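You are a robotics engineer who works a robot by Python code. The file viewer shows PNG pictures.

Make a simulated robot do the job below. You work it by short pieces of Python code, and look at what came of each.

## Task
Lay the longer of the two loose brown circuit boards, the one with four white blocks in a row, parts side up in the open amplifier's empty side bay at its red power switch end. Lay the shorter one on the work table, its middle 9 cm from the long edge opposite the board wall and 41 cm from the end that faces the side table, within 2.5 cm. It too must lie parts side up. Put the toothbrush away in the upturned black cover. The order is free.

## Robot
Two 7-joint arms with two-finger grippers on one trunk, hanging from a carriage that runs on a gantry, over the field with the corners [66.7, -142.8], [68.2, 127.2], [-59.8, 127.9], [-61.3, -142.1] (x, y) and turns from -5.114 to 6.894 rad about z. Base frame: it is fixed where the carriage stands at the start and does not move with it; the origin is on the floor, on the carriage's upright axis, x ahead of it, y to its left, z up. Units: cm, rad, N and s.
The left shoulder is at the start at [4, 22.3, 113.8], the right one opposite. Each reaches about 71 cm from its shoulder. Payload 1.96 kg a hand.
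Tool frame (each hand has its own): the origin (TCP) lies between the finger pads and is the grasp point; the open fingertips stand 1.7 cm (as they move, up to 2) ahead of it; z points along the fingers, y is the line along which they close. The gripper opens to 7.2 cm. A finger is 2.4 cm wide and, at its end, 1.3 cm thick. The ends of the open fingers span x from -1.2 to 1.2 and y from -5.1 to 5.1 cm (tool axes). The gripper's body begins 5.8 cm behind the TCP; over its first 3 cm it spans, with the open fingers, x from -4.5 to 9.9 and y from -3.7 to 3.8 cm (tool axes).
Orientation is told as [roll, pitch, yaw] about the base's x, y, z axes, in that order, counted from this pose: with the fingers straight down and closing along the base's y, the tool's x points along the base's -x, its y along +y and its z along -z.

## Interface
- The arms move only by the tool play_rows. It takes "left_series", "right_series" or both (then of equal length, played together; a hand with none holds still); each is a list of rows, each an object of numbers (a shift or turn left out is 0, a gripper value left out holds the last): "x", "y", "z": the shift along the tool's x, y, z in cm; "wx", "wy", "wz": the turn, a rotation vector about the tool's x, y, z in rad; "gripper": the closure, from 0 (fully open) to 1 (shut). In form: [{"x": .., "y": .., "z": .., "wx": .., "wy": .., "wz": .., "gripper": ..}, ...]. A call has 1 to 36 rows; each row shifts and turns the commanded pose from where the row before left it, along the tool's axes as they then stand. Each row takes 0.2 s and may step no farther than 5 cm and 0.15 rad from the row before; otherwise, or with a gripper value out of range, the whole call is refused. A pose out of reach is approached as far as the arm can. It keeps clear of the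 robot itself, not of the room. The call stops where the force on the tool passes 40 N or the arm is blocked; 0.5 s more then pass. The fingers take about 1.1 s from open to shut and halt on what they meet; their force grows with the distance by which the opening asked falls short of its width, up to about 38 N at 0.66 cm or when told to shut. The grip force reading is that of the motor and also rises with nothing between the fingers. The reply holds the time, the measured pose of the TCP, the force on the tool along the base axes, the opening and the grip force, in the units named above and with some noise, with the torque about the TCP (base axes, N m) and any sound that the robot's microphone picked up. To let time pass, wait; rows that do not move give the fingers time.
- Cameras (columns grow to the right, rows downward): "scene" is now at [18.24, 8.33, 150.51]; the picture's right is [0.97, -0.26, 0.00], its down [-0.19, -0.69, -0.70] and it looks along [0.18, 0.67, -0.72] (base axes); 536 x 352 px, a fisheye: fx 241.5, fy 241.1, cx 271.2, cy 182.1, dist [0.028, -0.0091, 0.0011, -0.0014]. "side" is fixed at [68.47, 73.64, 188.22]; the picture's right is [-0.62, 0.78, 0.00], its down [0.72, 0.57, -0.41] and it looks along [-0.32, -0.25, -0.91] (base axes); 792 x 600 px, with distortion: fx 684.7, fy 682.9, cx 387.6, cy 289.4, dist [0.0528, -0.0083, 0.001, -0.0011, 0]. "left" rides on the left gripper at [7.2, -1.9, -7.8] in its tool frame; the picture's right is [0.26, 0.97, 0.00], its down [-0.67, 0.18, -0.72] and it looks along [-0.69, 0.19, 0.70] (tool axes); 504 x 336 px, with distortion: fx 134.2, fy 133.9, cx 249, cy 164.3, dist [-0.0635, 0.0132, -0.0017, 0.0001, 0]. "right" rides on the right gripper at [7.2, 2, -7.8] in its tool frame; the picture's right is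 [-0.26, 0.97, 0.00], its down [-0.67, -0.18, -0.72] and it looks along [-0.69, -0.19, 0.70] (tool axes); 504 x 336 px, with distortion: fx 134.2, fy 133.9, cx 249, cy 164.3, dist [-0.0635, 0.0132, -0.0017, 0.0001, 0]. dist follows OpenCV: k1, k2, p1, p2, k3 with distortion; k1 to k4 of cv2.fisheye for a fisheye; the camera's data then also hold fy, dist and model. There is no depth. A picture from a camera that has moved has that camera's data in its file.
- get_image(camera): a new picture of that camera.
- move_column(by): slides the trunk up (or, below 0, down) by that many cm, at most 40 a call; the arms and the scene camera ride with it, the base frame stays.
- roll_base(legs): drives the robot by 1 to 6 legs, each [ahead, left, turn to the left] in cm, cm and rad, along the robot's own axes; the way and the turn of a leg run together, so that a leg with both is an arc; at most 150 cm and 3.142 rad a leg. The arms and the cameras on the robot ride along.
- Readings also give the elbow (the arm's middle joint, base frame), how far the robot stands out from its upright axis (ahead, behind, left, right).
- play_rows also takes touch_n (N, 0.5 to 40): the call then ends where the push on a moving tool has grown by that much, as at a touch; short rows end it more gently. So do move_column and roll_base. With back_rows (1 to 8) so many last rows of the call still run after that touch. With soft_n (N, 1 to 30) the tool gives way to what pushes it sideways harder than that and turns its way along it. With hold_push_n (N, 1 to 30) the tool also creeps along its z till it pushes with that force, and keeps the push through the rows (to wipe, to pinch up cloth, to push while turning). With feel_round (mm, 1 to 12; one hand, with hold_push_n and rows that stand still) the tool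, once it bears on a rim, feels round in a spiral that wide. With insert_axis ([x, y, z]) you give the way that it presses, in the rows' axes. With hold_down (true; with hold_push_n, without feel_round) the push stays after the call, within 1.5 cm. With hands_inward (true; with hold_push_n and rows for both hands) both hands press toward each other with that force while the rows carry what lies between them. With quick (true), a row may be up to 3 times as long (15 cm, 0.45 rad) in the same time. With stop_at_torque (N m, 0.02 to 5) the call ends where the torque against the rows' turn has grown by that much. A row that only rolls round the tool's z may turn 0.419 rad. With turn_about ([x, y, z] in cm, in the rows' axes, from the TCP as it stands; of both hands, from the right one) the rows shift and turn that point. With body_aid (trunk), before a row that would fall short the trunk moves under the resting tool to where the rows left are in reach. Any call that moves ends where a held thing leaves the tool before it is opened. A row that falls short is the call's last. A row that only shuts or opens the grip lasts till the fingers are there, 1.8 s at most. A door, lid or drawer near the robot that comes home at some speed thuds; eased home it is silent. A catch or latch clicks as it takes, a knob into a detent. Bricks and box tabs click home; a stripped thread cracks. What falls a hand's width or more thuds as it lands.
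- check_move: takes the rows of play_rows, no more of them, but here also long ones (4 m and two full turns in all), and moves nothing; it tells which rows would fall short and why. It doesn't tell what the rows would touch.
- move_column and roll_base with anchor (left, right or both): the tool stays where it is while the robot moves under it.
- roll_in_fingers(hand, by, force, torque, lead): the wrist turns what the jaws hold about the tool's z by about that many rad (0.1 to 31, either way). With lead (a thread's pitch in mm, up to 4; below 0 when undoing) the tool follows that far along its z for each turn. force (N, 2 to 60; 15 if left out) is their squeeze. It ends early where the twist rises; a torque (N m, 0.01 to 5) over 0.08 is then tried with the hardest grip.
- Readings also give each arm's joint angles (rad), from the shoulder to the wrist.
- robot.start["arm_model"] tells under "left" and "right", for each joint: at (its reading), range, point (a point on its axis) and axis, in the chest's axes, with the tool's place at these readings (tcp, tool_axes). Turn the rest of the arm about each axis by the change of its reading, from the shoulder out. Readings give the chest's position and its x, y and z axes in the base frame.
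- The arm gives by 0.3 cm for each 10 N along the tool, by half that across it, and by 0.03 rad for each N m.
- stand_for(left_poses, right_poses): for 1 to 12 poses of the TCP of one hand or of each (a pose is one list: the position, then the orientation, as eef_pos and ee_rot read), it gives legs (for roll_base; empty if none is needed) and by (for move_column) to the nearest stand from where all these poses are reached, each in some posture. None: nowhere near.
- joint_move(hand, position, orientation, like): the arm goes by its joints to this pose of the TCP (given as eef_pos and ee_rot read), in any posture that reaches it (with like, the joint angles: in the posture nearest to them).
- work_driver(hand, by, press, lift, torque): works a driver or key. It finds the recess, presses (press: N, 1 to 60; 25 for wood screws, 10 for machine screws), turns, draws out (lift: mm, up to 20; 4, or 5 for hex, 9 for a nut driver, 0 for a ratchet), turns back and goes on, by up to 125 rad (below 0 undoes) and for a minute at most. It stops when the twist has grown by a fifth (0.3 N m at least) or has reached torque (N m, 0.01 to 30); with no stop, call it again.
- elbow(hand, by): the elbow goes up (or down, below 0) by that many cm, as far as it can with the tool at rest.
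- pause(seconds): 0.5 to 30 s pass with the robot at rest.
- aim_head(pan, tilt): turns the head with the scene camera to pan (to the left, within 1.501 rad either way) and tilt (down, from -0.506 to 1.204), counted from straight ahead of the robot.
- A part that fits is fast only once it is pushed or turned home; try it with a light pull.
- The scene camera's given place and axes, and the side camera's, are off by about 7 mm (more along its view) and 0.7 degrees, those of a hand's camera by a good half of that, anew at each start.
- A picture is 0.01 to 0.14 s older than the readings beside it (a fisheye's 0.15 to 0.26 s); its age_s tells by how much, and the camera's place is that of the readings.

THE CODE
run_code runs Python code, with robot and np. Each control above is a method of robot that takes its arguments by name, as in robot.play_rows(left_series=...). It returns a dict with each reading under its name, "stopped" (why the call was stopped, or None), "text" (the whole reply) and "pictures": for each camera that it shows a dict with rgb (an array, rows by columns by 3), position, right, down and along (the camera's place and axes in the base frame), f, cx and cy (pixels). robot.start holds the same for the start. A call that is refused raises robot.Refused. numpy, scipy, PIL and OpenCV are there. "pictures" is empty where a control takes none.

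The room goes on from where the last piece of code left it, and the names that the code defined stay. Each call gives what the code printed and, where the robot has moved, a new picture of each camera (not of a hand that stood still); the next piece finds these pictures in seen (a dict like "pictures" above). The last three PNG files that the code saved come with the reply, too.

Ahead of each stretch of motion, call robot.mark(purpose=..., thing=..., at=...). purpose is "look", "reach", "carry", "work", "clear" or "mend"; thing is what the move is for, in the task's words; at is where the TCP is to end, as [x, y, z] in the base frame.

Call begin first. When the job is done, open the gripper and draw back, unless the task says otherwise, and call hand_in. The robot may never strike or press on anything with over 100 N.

Request:
begin()

```text
The code runs in /workdir/runs/start0.
t: 0.0
left_eef_pos: [26.57, 35.94, 105.12]
left_ee_rot: [-0.002, 0.0, -0.001]
left_ft_force: [-0.6, 0.7, -0.5]
left_moment: [0.0, -0.03, 0.01]
left_finger_gap: 7.19
left_grip_force: 0.1
left_joint angles: [2.96, -0.106, -0.703, 2.26, -0.284, -0.789, -0.482]
left_elbow: [10.65, 21.29, 139.03]
right_eef_pos: [30.99, 3.07, 107.64]
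right_ee_rot: [0.0, -0.001, 0.0]
right_ft_force: [-0.3, -0.3, -0.3]
right_moment: [0.01, 0.0, 0.01]
right_finger_gap: 7.19
right_grip_force: 0.0
right_joint angles: [2.623, -0.113, 1.061, 1.689, 0.733, -0.958, 0.384]
right_elbow: [17.84, -16.78, 135.6]
trunk travel left (down, up): [-46.1, 37.9]
robot x, y, heading: [-0.03, -0.09, -0.0]
stands out: [35.6, 9.4, 41.2, 27.9]
chest position: [-0.13, 0.0, 113.82]
chest axes: [[1.0, 0.0, 0.0], [0.0, 1.0, 0.0], [0.0, 0.0, 1.0]]
head pan, tilt: [1.307, 0.801]
at 0 s; pictures: scene, right, left, side
```

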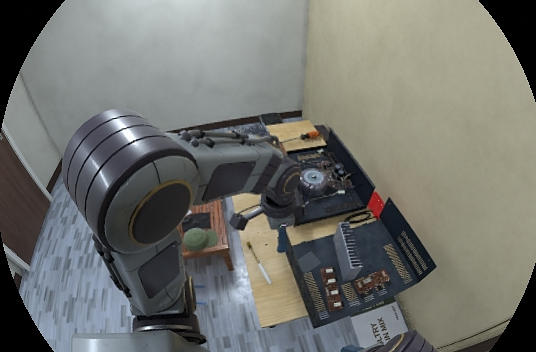

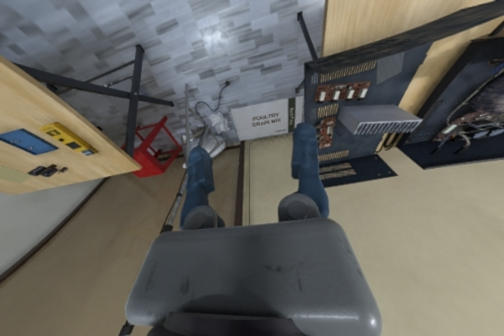

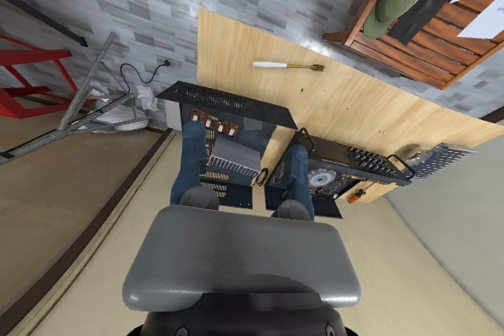

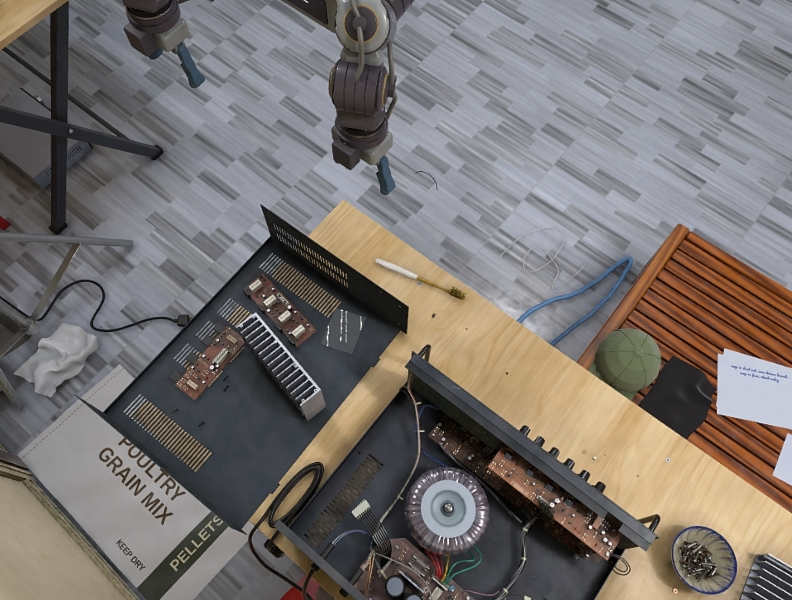

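```python
import numpy as np, cv2
from PIL import Image
S=robot.start
print(S.keys())
for k,v in S['pictures'].items():
    print(k,{a:(b if a!='rgb' else b.shape) for a,b in v.items()})
print(S['arm_model'])
def save(img,name,scale=2,box=None):
    if box is not None:
        img=img[box[1]:box[3],box[0]:box[2]]
    im=cv2.resize(img,None,fx=scale,fy=scale,interpolation=cv2.INTER_CUBIC)
    Image.fromarray(im).save(name)
P=S['pictures']
save(P['side']['rgb'],'side.png',2)
save(P['scene']['rgb'],'scene.png',3)
save(P['left']['rgb'],'left.png',3)
```

```text
dict_keys(['stopped', 'text', 't', 'left_eef_pos', 'left_ee_rot', 'left_ft_force', 'left_moment', 'left_finger_gap', 'left_grip_force', 'left_joint angles', 'left_elbow', 'right_eef_pos', 'right_ee_rot', 'right_ft_force', 'right_moment', 'right_finger_gap', 'right_grip_force', 'right_joint angles', 'right_elbow', 'trunk travel left (down, up)', 'robot x, y, heading', 'stands out', 'chest position', 'chest axes', 'head pan, tilt', 'pictures', 'arm_model'])
scene {'position': array([ 18.24,   8.33, 150.51]), 'right': array([ 0.9654, -0.2606,  0.    ]), 'down': array([-0.1872, -0.6934, -0.6958]), 'along': array([ 0.1814,  0.6718, -0.7182]), 'f': 241.5, 'cx': 271.2, 'cy': 182.1, 'fy': 241.1, 'dist': array([ 0.028 , -0.0091,  0.0011, -0.0014]), 'model': 'fisheye', 'age_s': 0.209, 'rgb': (352, 536, 3)}
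right {'position': array([ 23.94,   5.15, 115.5 ]), 'right': array([ 2.610e-01,  9.653e-01, -3.000e-04]), 'down': array([ 0.6742, -0.182 ,  0.7159]), 'along': array([ 0.6909, -0.1871, -0.6982]), 'f': 134.2, 'cx': 249.0, 'cy': 164.3, 'fy': 133.9, 'dist': array([-0.0635,  0.0132, -0.0017,  0.0001,  0.    ]), 'model': 'radial', 'age_s': 0.097, 'rgb': (336, 504, 3)}
left {'position': array([ 19.43,  34.15, 112.96]), 'right': array([-0.2615,  0.9652, -0.0012]), 'down': array([0.6735, 0.1834, 0.7161]), 'along': array([ 0.6913,  0.1865, -0.698 ]), 'f': 134.2, 'cx': 249.0, 'cy': 164.3, 'fy': 133.9, 'dist': array([-0.0635,  0.0132, -0.0017,  0.0001,  0.    ]), 'model': 'radial', 'age_s': 0.087, 'rgb': (336, 504, 3)}
side {'position': array([ 68.47,  73.64, 188.22]), 'right': array([-0.6205,  0.7842,  0.    ]), 'down': array([ 0.7167,  0.5671, -0.4059]), 'along': array([-0.3183, -0.2518, -0.9139]), 'f': 684.7, 'cx': 387.6, 'cy': 289.4, 'fy': 682.9, 'dist': array([ 0.0528, -0.0083,  0.001 , -0.0011,  0.    ]), 'model': 'radial', 'age_s': 0.095, 'rgb': (600, 792, 3)}
{'left': {'at': [2.95921, -0.10681, -0.70372, 2.25968, -0.28414, -0.78959, -0.48241], 'range': [[-1.15192, 2.96706], [-0.40143, 2.56563], [-2.56563, 2.56563], [0.03491, 2.51327], [-1.46608, 1.46608], [-2.00713, 2.00713], [-3.00197, 3.00197]], 'point': [[4.0, 15.79, 0.0], [4.0, 22.27, 0.0], [5.41, 21.43, 7.65], [10.82, 21.27, 25.29], [22.21, 33.7, 13.47], [26.58, 35.98, 8.58], [26.58, 35.98, 3.08]], 'axis': [[0.0, -1.0, 0.0], [-0.9834, 0.0, 0.1814], [-0.1803, 0.1067, -0.9778], [-0.6216, 0.7581, 0.1973], [0.6238, 0.3266, 0.7101], [0.4638, -0.8859, 0.0], [0.0, 0.0, 1.0]], 'slides': [False, False, False, False, False, False, False], 'tcp': [26.58, 35.98, -8.72], 'tool_axes': [[-1.0, 0.0001, 0.0], [0.0001, 1.0, 0.0], [0.0, 0.0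, -1.0]]}, 'right': {'at': [2.62358, -0.1131, 1.06168, 1.69018, 0.73286, -0.95784, 0.38345], 'range': [[-1.15192, 2.96706], [-0.40143, 2.56563], [-2.56563, 2.56563], [0.03491, 2.51327], [-1.46608, 1.46608], [-2.00713, 2.00713], [-3.00197, 3.00197]], 'point': [[4.0, -15.79, 0.0], [4.0, -22.27, 0.0], [7.85, -21.39, 6.75], [17.86, -16.92, 21.59], [25.74, 0.98, 15.14], [31.0, 3.1, 11.15], [31.0, 3.1, 5.65]], 'axis': [[0.0, -1.0, 0.0], [0.8688, 0.0, -0.4952], [0.492, 0.1129, 0.8632], [-0.7858, 0.4844, 0.3845], [-0.5331, -0.2154, -0.8182], [0.3744, -0.9273, 0.0002], [0.0004, 0.0, -1.0]], 'slides': [False, False, False, False, False, False, False], 'tcp': [31.01, 3.1, -6.15], 'tool_axes': [[-1.0, -0.0002, -0.0004], [-0.0002, 1.0, 0.0], [0.0004, 0.0, -1.0]]}}
at 0 s; pictures: side.png, scene.png, left.png
```

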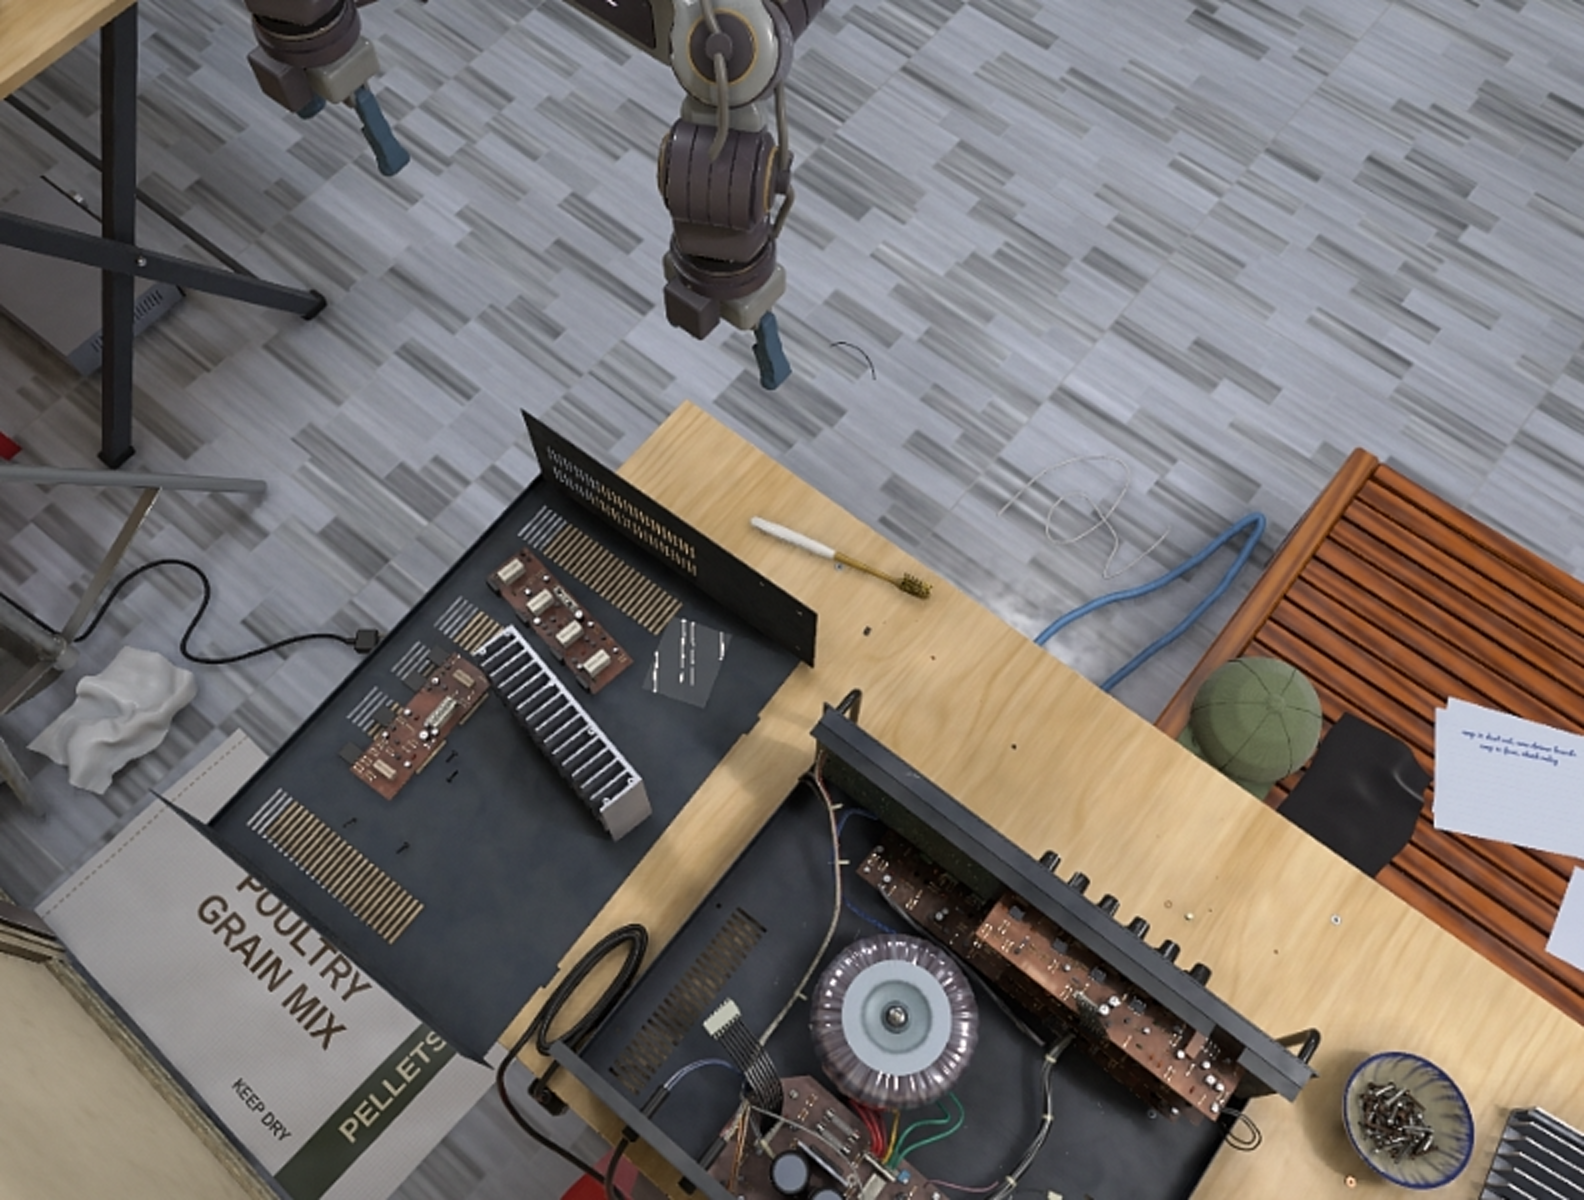

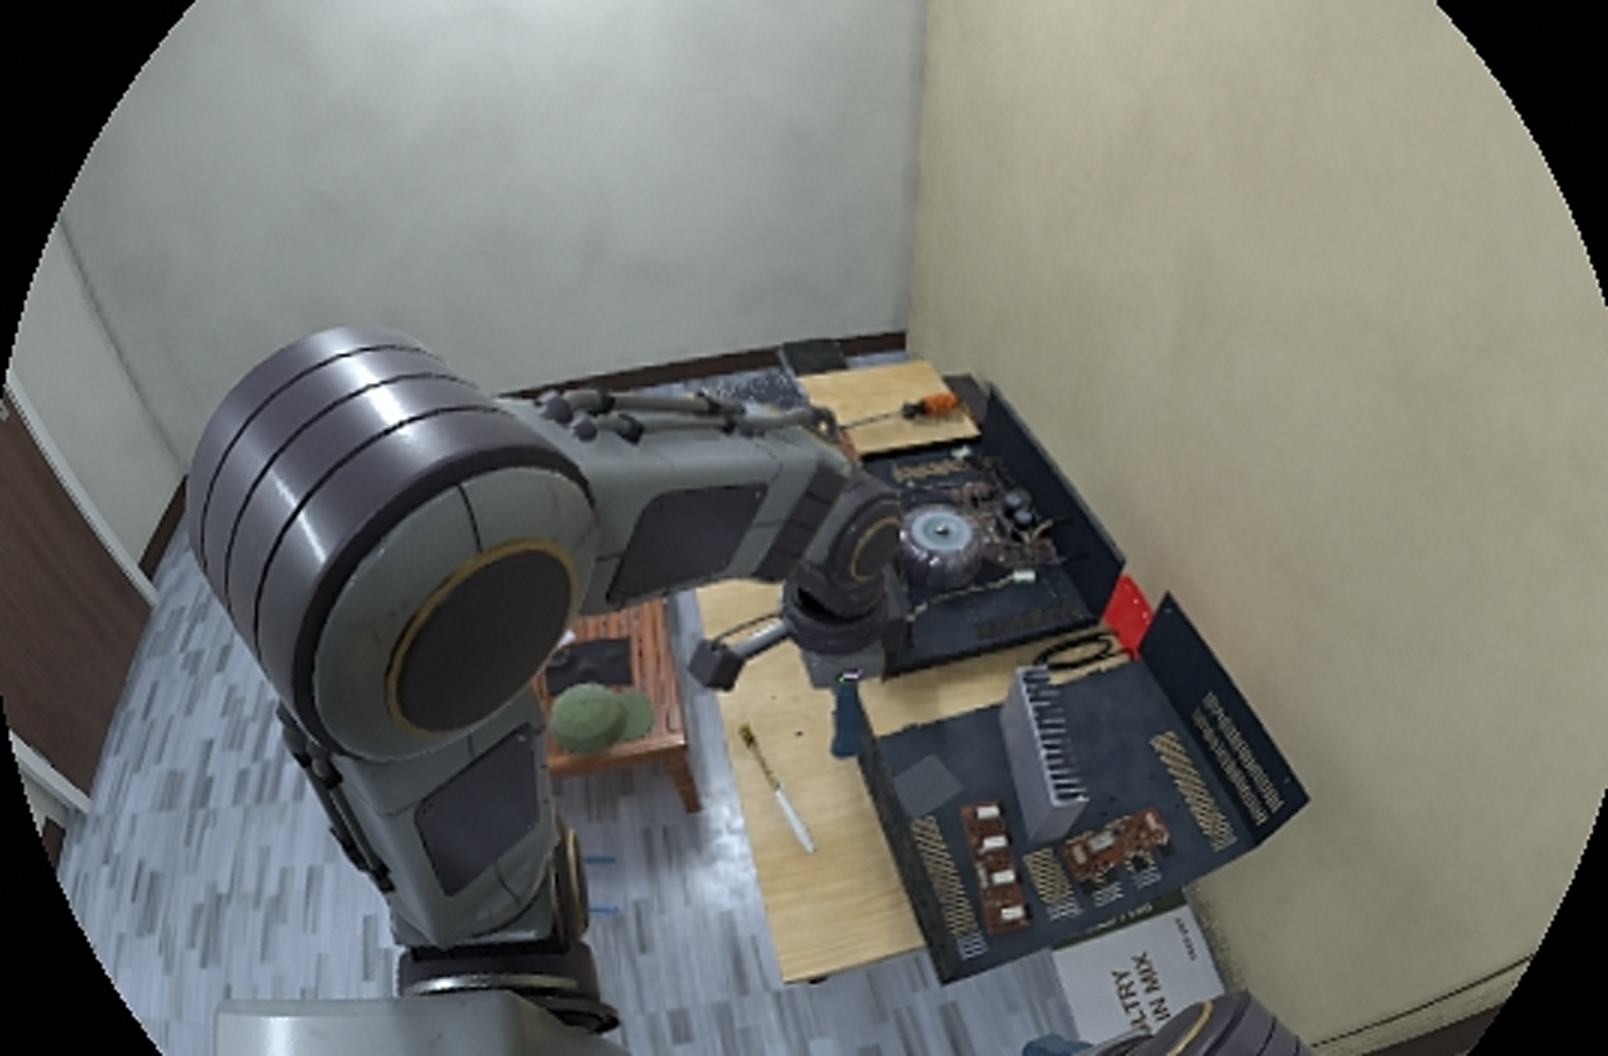

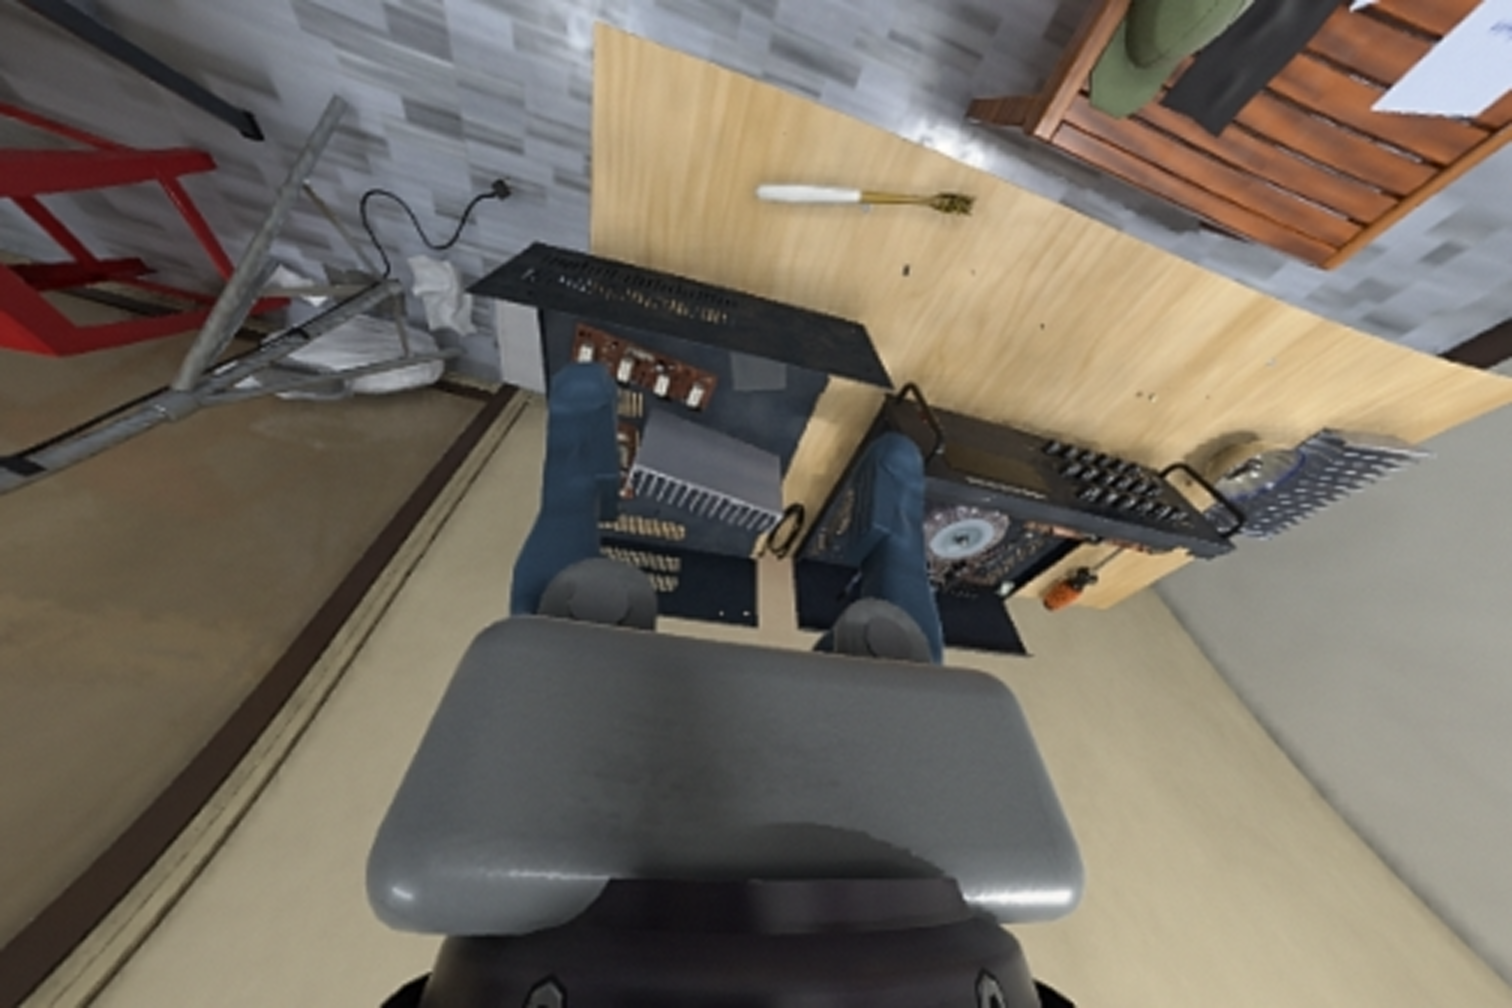

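```python
def Kmat(c): return np.array([[c['f'],0,c['cx']],[0,c.get('fy',c['f']),c['cy']],[0,0,1.]])
def ray(c,u,v):
    pts=np.array([[[u,v]]],float)
    if c.get('model')=='fisheye':
        n=cv2.fisheye.undistortPoints(pts,Kmat(c),np.array(c['dist'],float))[0,0]
    else:
        n=cv2.undistortPointsIter(pts,Kmat(c),np.array(c['dist'],float),None,None,(cv2.TERM_CRITERIA_COUNT|cv2.TERM_CRITERIA_EPS,100,1e-9))[0,0]
    d=n[0]*np.array(c['right'])+n[1]*np.array(c['down'])+np.array(c['along'])
    return np.array(c['position'],float),d/np.linalg.norm(d)
def onz(c,u,v,z):
    o,d=ray(c,u,v); return o+d*(z-o[2])/d[2]
def proj(c,p):
    p=np.atleast_2d(np.array(p,float))-np.array(c['position'])
    q=np.stack([p@c['right'],p@c['down'],p@c['along']],1)
    if c.get('model')=='fisheye':
        uv=cv2.fisheye.projectPoints(q[None],np.zeros(3),np.zeros(3),Kmat(c),np.array(c['dist'],float))[0][0]
    else:
        uv=cv2.projectPoints(q,np.zeros(3),np.zeros(3),Kmat(c),np.array(c['dist'],float))[0][:,0]
    return uv
def tri(*obs):
    A=np.zeros((3,3));b=np.zeros(3);R=[]
    for c,u,v in obs:
        o,d=ray(c,u,v);M=np.eye(3)-np.outer(d,d);A+=M;b+=M@o;R.append((o,d))
    p=np.linalg.solve(A,b)
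    return p.round(2),[round(float(np.linalg.norm(np.cross(p-o,d))),2) for o,d in R]
def crop(c,name,box,scale=6,grid=10,pts=None,gain=1.0,gamma=1.0):
    img=c['rgb'] if isinstance(c,dict) else c
    x0,y0,x1,y1=box
    im=cv2.resize(img[y0:y1,x0:x1],None,fx=scale,fy=scale,interpolation=cv2.INTER_CUBIC)
    im=np.clip(255*(im/255.*gain).clip(0,1)**gamma,0,255).astype(np.uint8).copy()
    if grid:
        for x in range((x0//grid+1)*grid,x1,grid):
            X=int((x-x0+.5)*scale); cv2.line(im,(X,0),(X,8),(255,255,0),1); 
            if x%(2*grid)==0: cv2.putText(im,str(x),(X-12,20),0,0.4,(255,255,0),1)
        for y in range((y0//grid+1)*grid,y1,grid):
            Y=int((y-y0+.5)*scale); cv2.line(im,(0,Y),(8,Y),(255,255,0),1); 
            if y%(2*grid)==0: cv2.putText(im,str(y),(10,Y+4),0,0.4,(255,255,0),1)
    if pts is not None:
        for u,v in pts:
            cv2.circle(im,(int((u-x0+.5)*scale),int((v-y0+.5)*scale)),3,(0,255,0),-1)
    Image.fromarray(im).save(name)
P0=P
crop(P['side'],'a.png',(160,250,380,430),7)
crop(P['left'],'b.png',(280,110,440,230),9,gamma=0.6)
crop(P['side'],'c.png',(260,330,500,600),5,gamma=0.7)
print(tri((P['side'],344,200),(P['left'],198.5,7.5),(P['scene'],261,327)))
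print(tri((P['side'],375.5,261),(P['left'],252,64),(P['scene'],270.5,283.5)))
print(tri((P['side'],448,508),(P['left'],320,179),(P['scene'],313,176)))
```

```text
(array([18.38, 22.76, 71.74]), [0.31, 0.25, 0.5])
(array([25.07, 36.22, 72.27]), [0.18, 0.28, 0.45])
(array([53.58, 73.38, 79.7 ]), [0.17, 0.35, 0.49])
at 0 s; pictures: a.png, b.png, c.png
```

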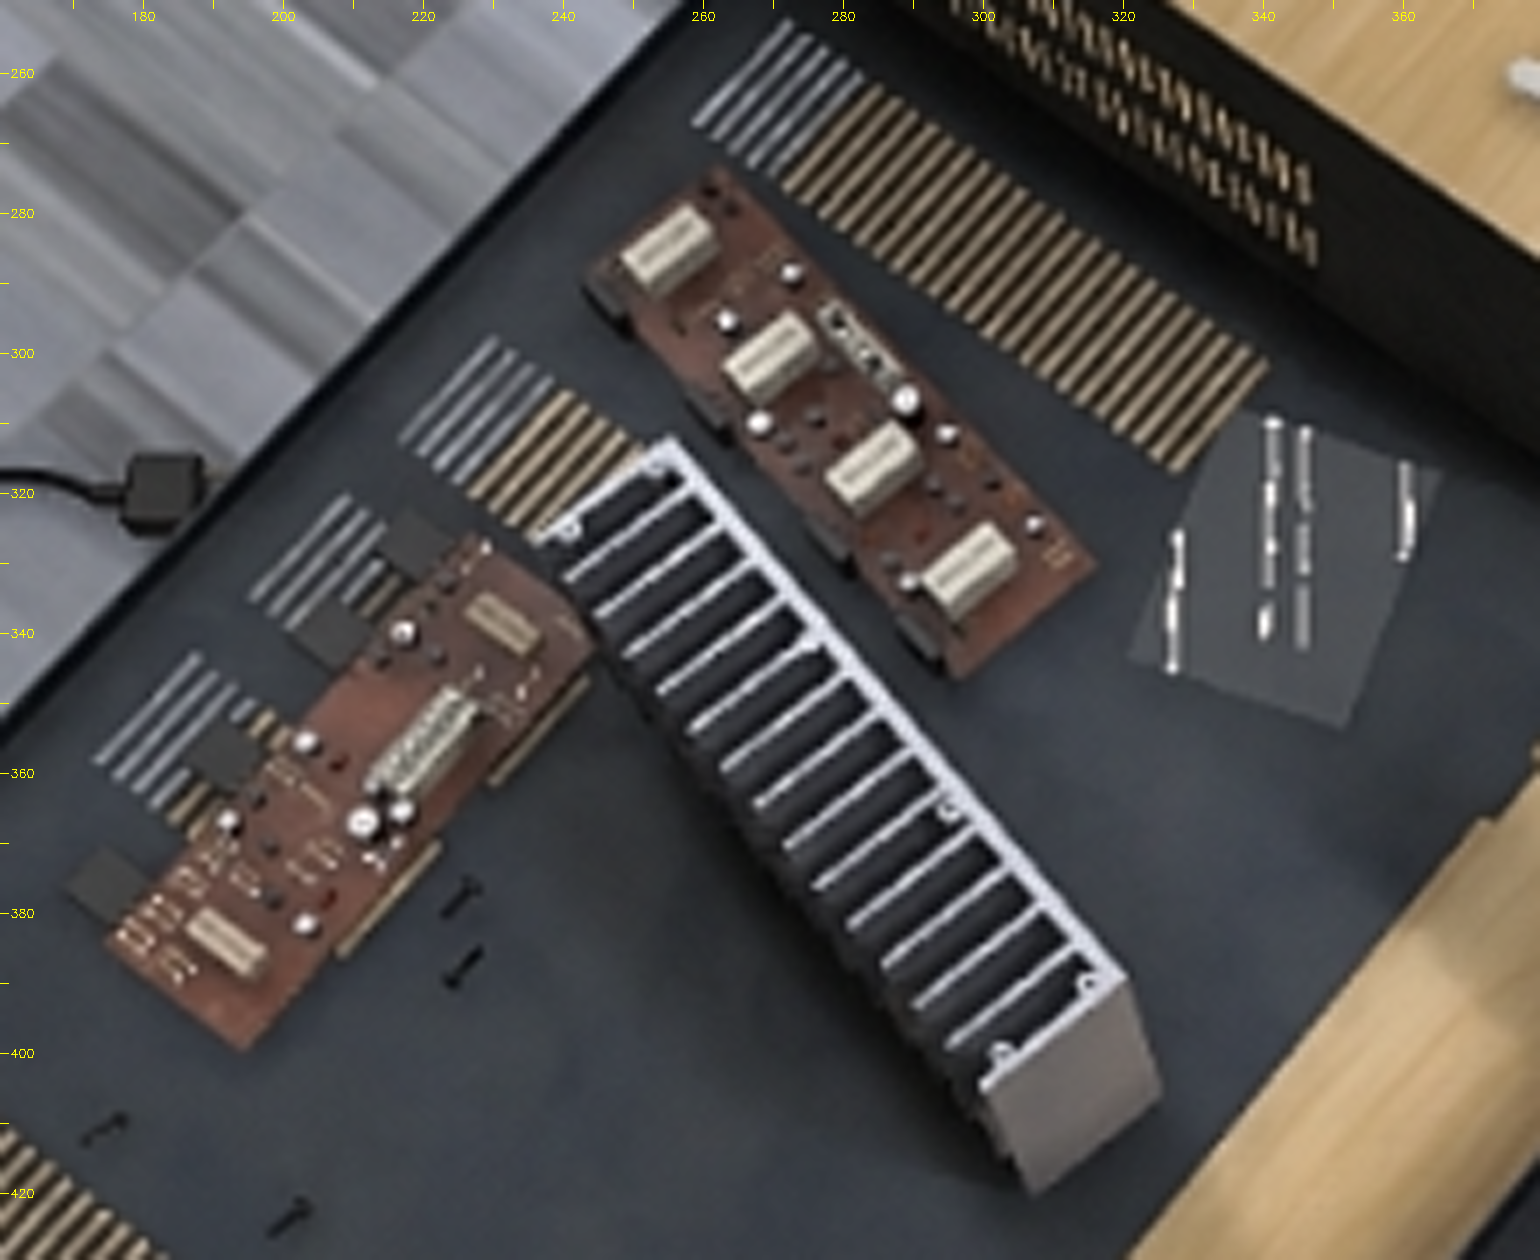

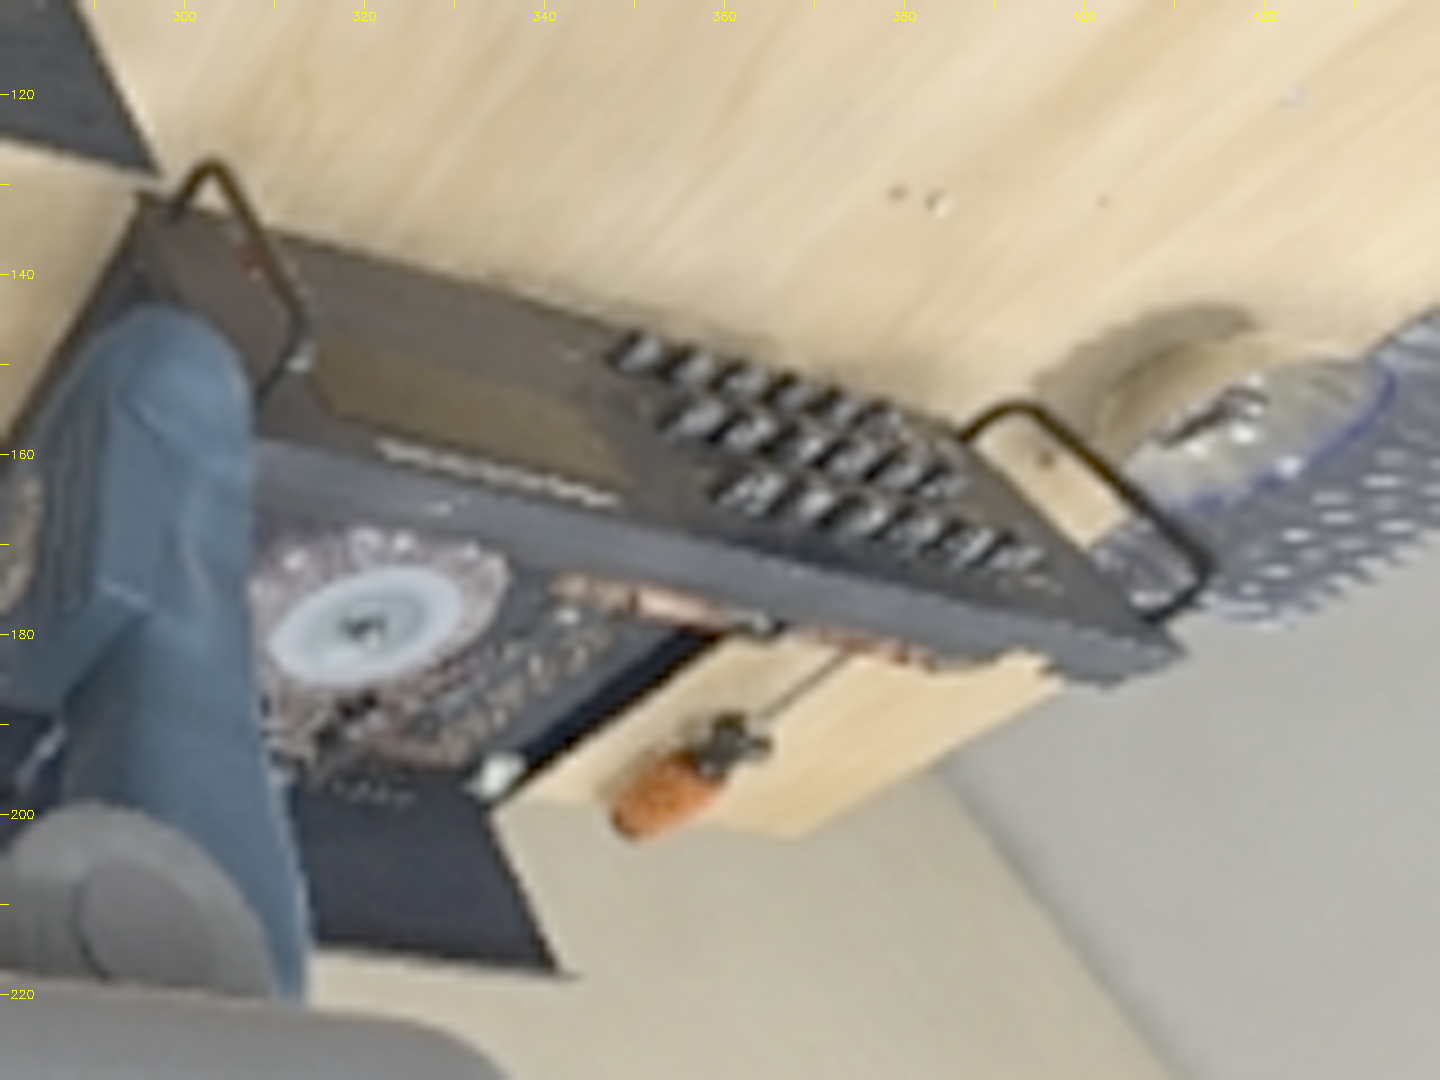

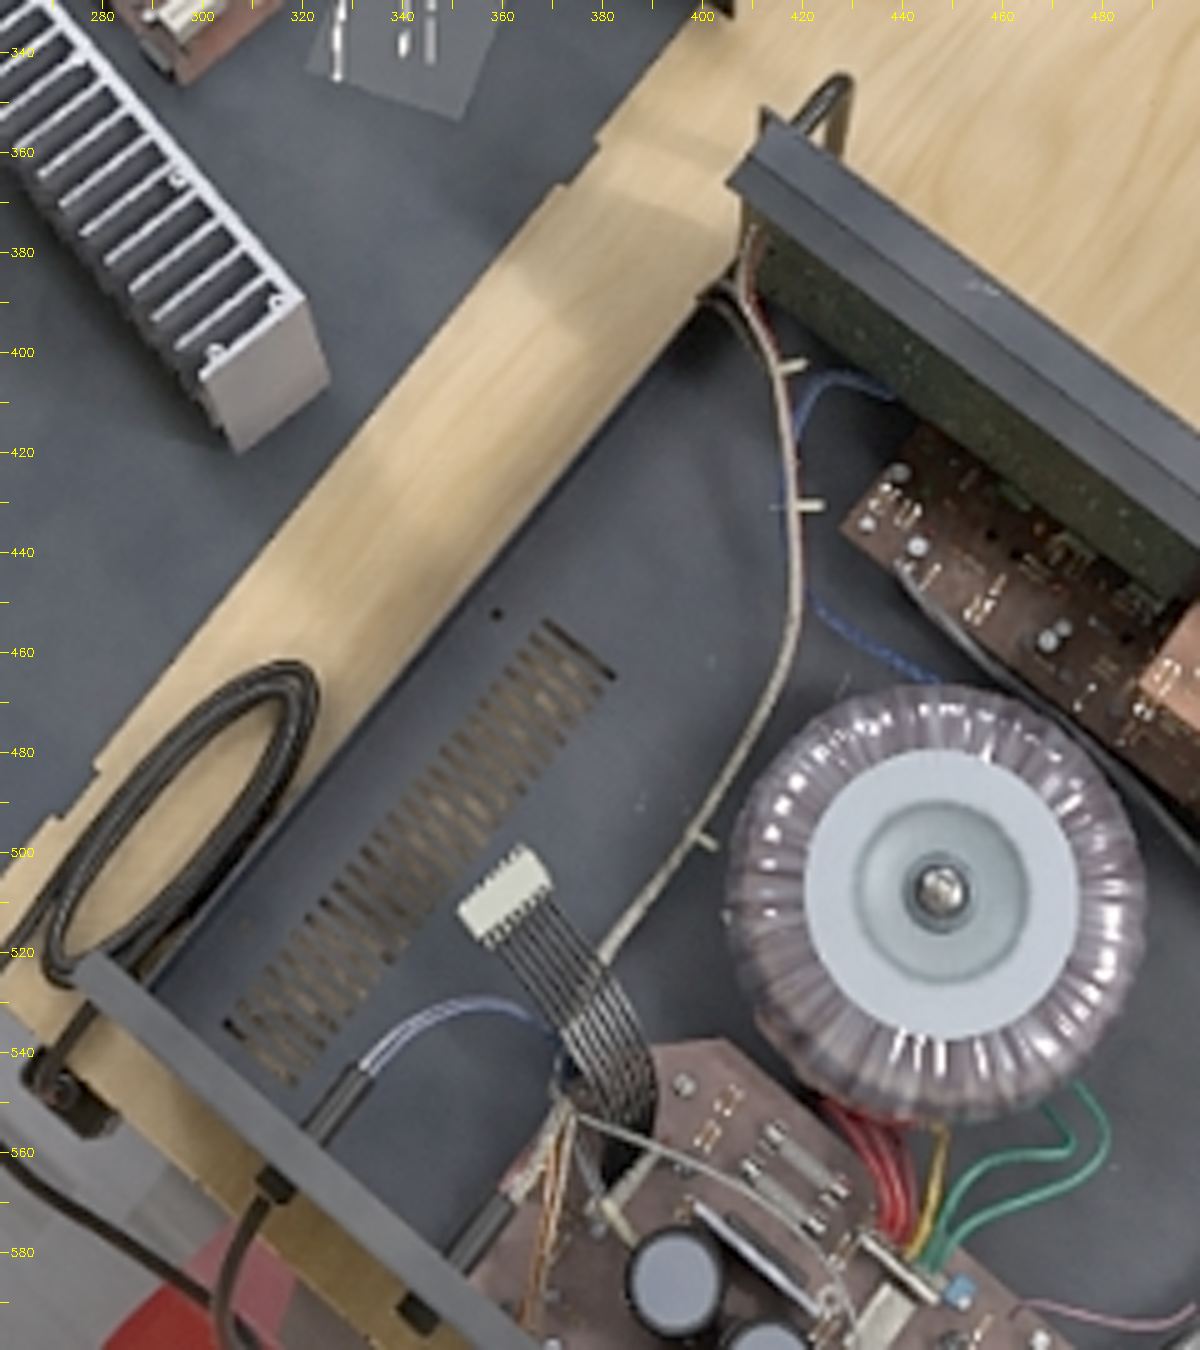

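```python
def topdown(c,name,xr,yr,z,res=20,gamma=1.0,grid=5,ret=False,polys=None):
    # image: up = +x, left=+y
    xs=np.arange(xr[1],xr[0],-1/res); ys=np.arange(yr[1],yr[0],-1/res)
    X,Y=np.meshgrid(xs,ys,indexing='ij')
    pts=np.stack([X.ravel(),Y.ravel(),np.full(X.size,z)],1)
    uv=proj(c,pts).astype(np.float32).reshape(X.shape+(2,))
    im=cv2.remap(c['rgb'],uv[...,0],uv[...,1],cv2.INTER_CUBIC)
    im=(255*(im/255.)**gamma).astype(np.uint8)
    ov=im.copy()
    for x in range(int(np.ceil(xr[0]/grid))*grid,int(xr[1])+1,grid):
        r=int((xr[1]-x)*res); cv2.line(ov,(0,r),(im.shape[1],r),(0,255,255),1)
    for y in range(int(np.ceil(yr[0]/grid))*grid,int(yr[1])+1,grid):
        cc=int((yr[1]-y)*res); cv2.line(ov,(cc,0),(cc,im.shape[0]),(0,255,255),1)
    im=cv2.addWeighted(im,0.75,ov,0.25,0)
    for x in range(int(np.ceil(xr[0]/grid))*grid,int(xr[1])+1,grid):
        r=int((xr[1]-x)*res); cv2.putText(im,'x%d'%x,(2,r-2),0,0.45,(255,255,0),1)
    for y in range(int(np.ceil(yr[0]/grid))*grid,int(yr[1])+1,grid):
        cc=int((yr[1]-y)*res); cv2.putText(im,'y%d'%y,(cc+2,12),0,0.45,(255,255,0),1)
    if polys:
        for pl in polys:
            q=np.array([[(yr[1]-p[1])*res,(xr[1]-p[0])*res] for p in pl]).round().astype(np.int32)
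            cv2.polylines(im,[q],True,(0,255,0),1)
    if name: Image.fromarray(im).save(name)
    if ret: return im
topdown(P['side'],'a.png',(10,85),(10,115),72,14,gamma=0.75)
topdown(P['left'],'b.png',(10,85),(10,115),72,14,gamma=0.75)
save(P['right']['rgb'],'c.png',3)
```

```text
at 0 s; pictures: a.png, b.png, c.png
```

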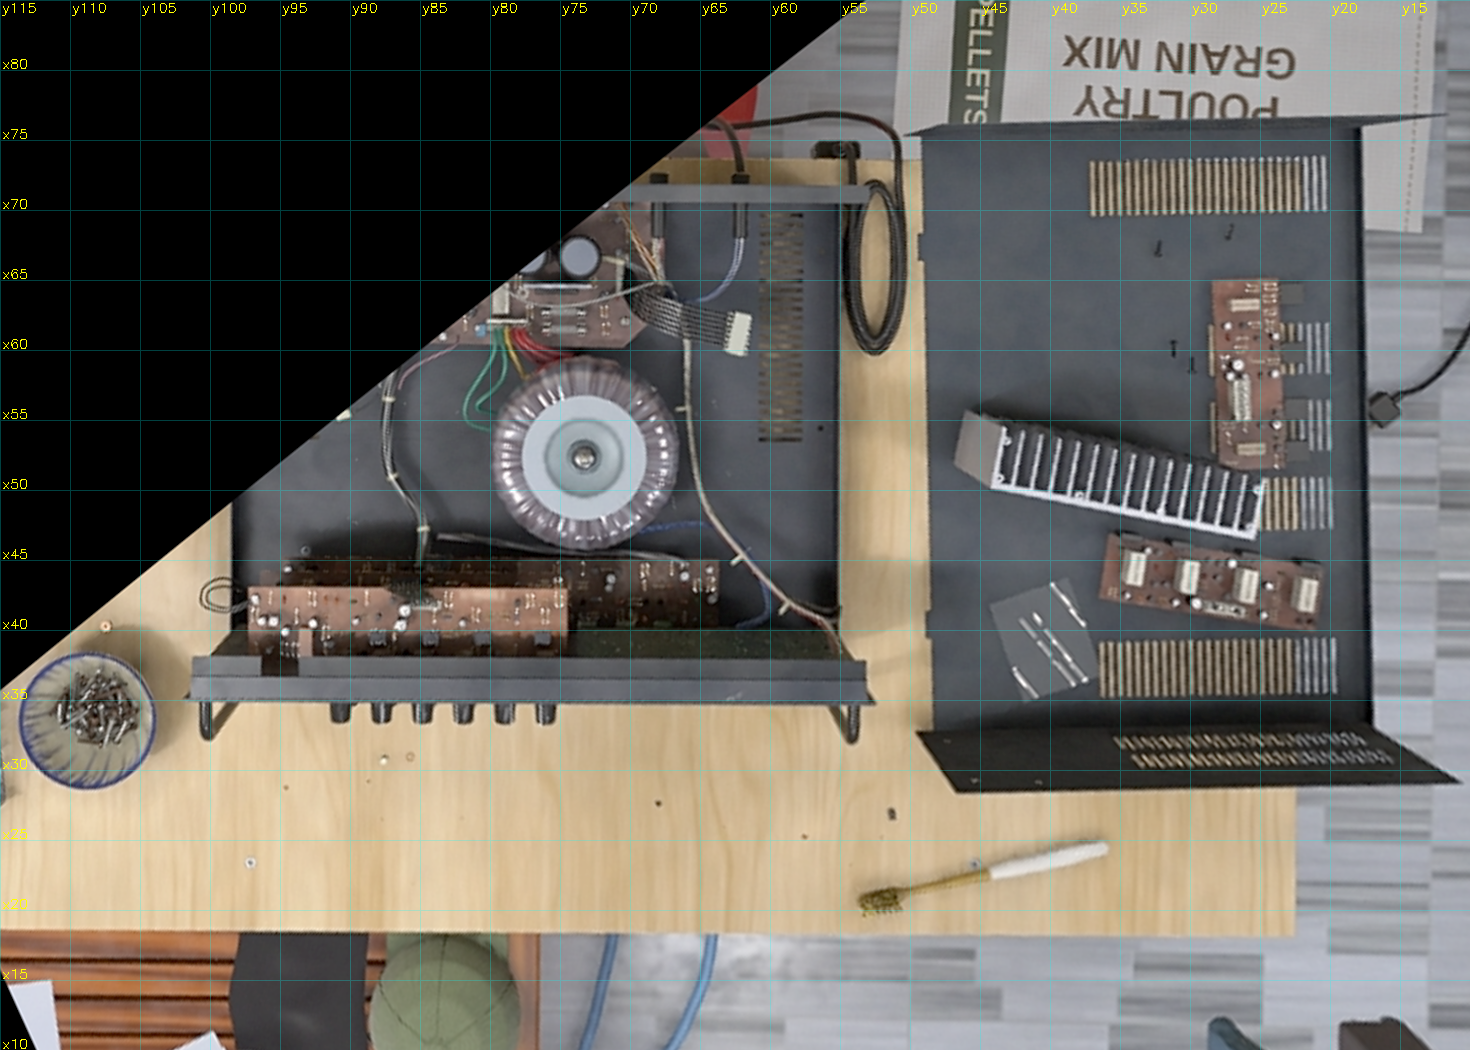

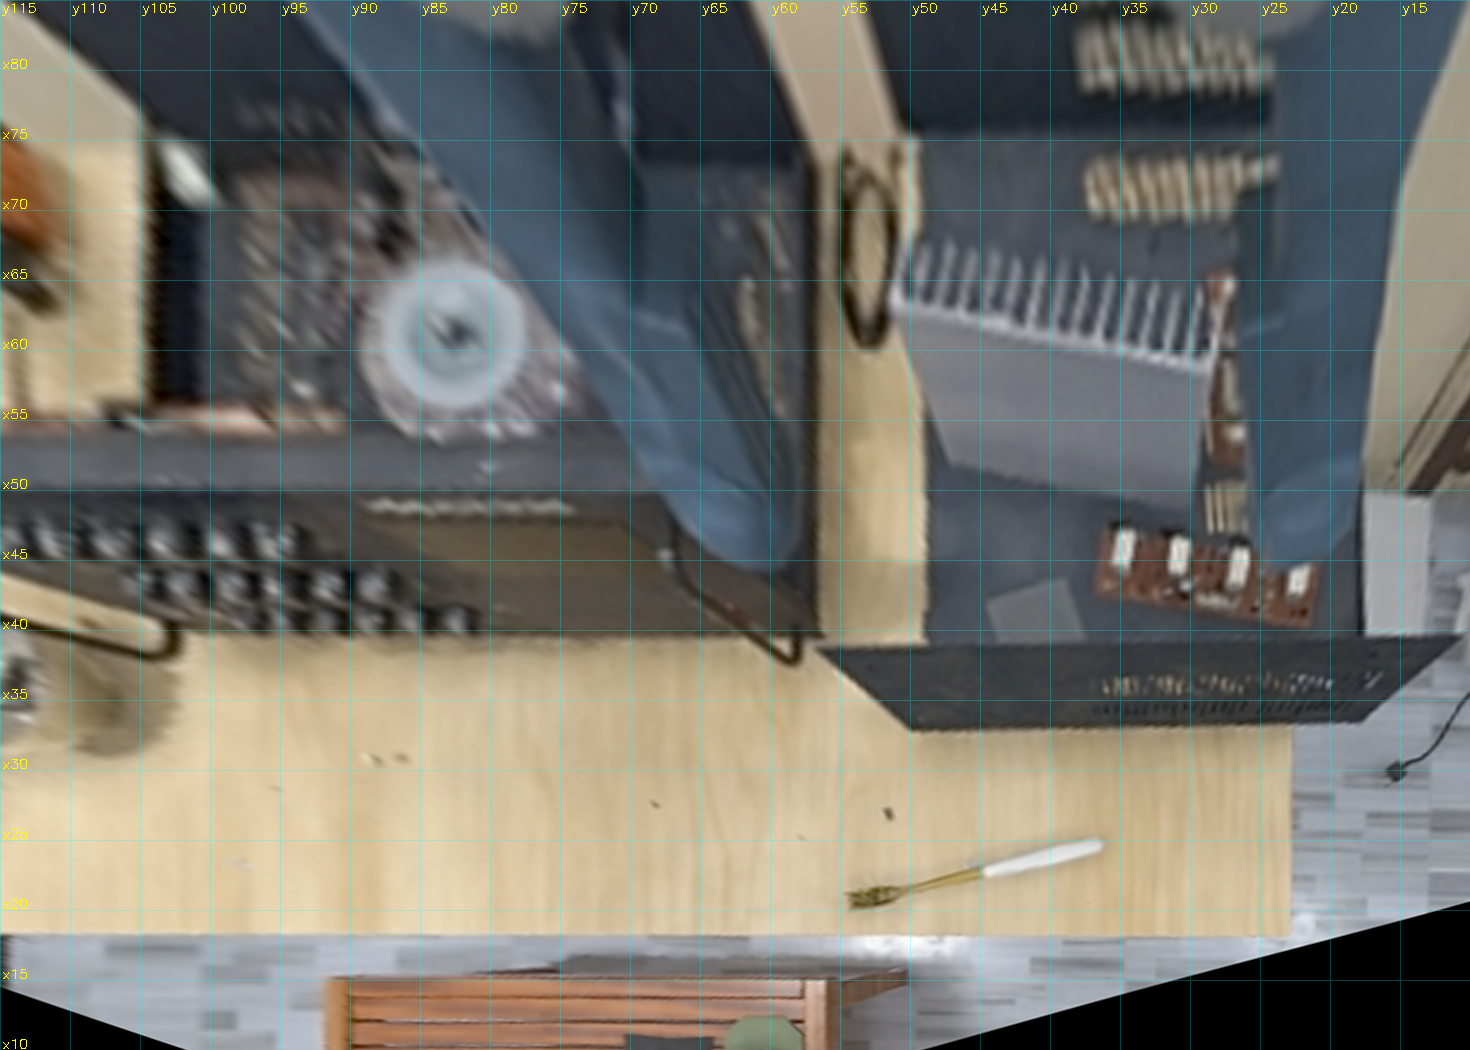

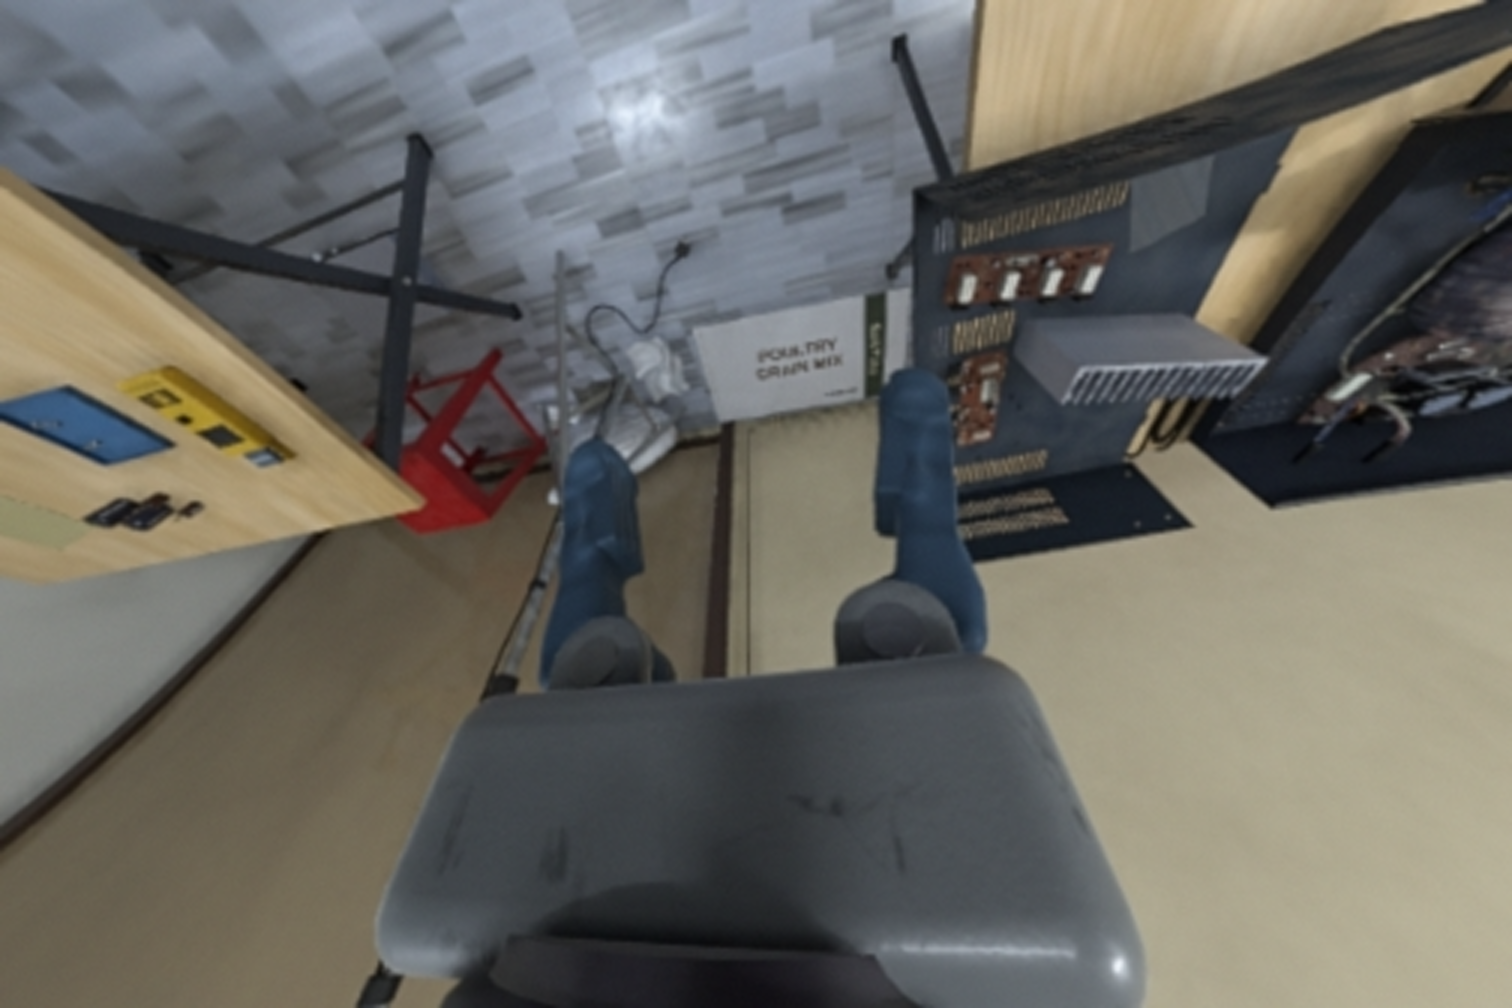

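```python
def avg(cam,n=6):
    L=[]
    for i in range(n):
        r=robot.get_image(camera=cam); c=r['pictures'][cam]; L.append(c)
    o=dict(L[-1]); o['rgb']=np.mean([c['rgb'].astype(float) for c in L],0).round().astype(np.uint8)
    for k in('position','right','down','along'): o[k]=np.mean([c[k] for c in L],0)
    return o
A={k:avg(k) for k in('side','scene','left','right')}
print(robot.get_image(camera='side')['text'])
crop(A['right'],'a.png',(300,60,430,160),11,gamma=0.7)
crop(A['scene'],'b.png',(280,150,440,335),7,gamma=0.7)
crop(A['side'],'c.png',(110,0,420,210),5,gamma=0.7)
```

```text
taken
at 0 s; pictures: a.png, b.png, c.png
```

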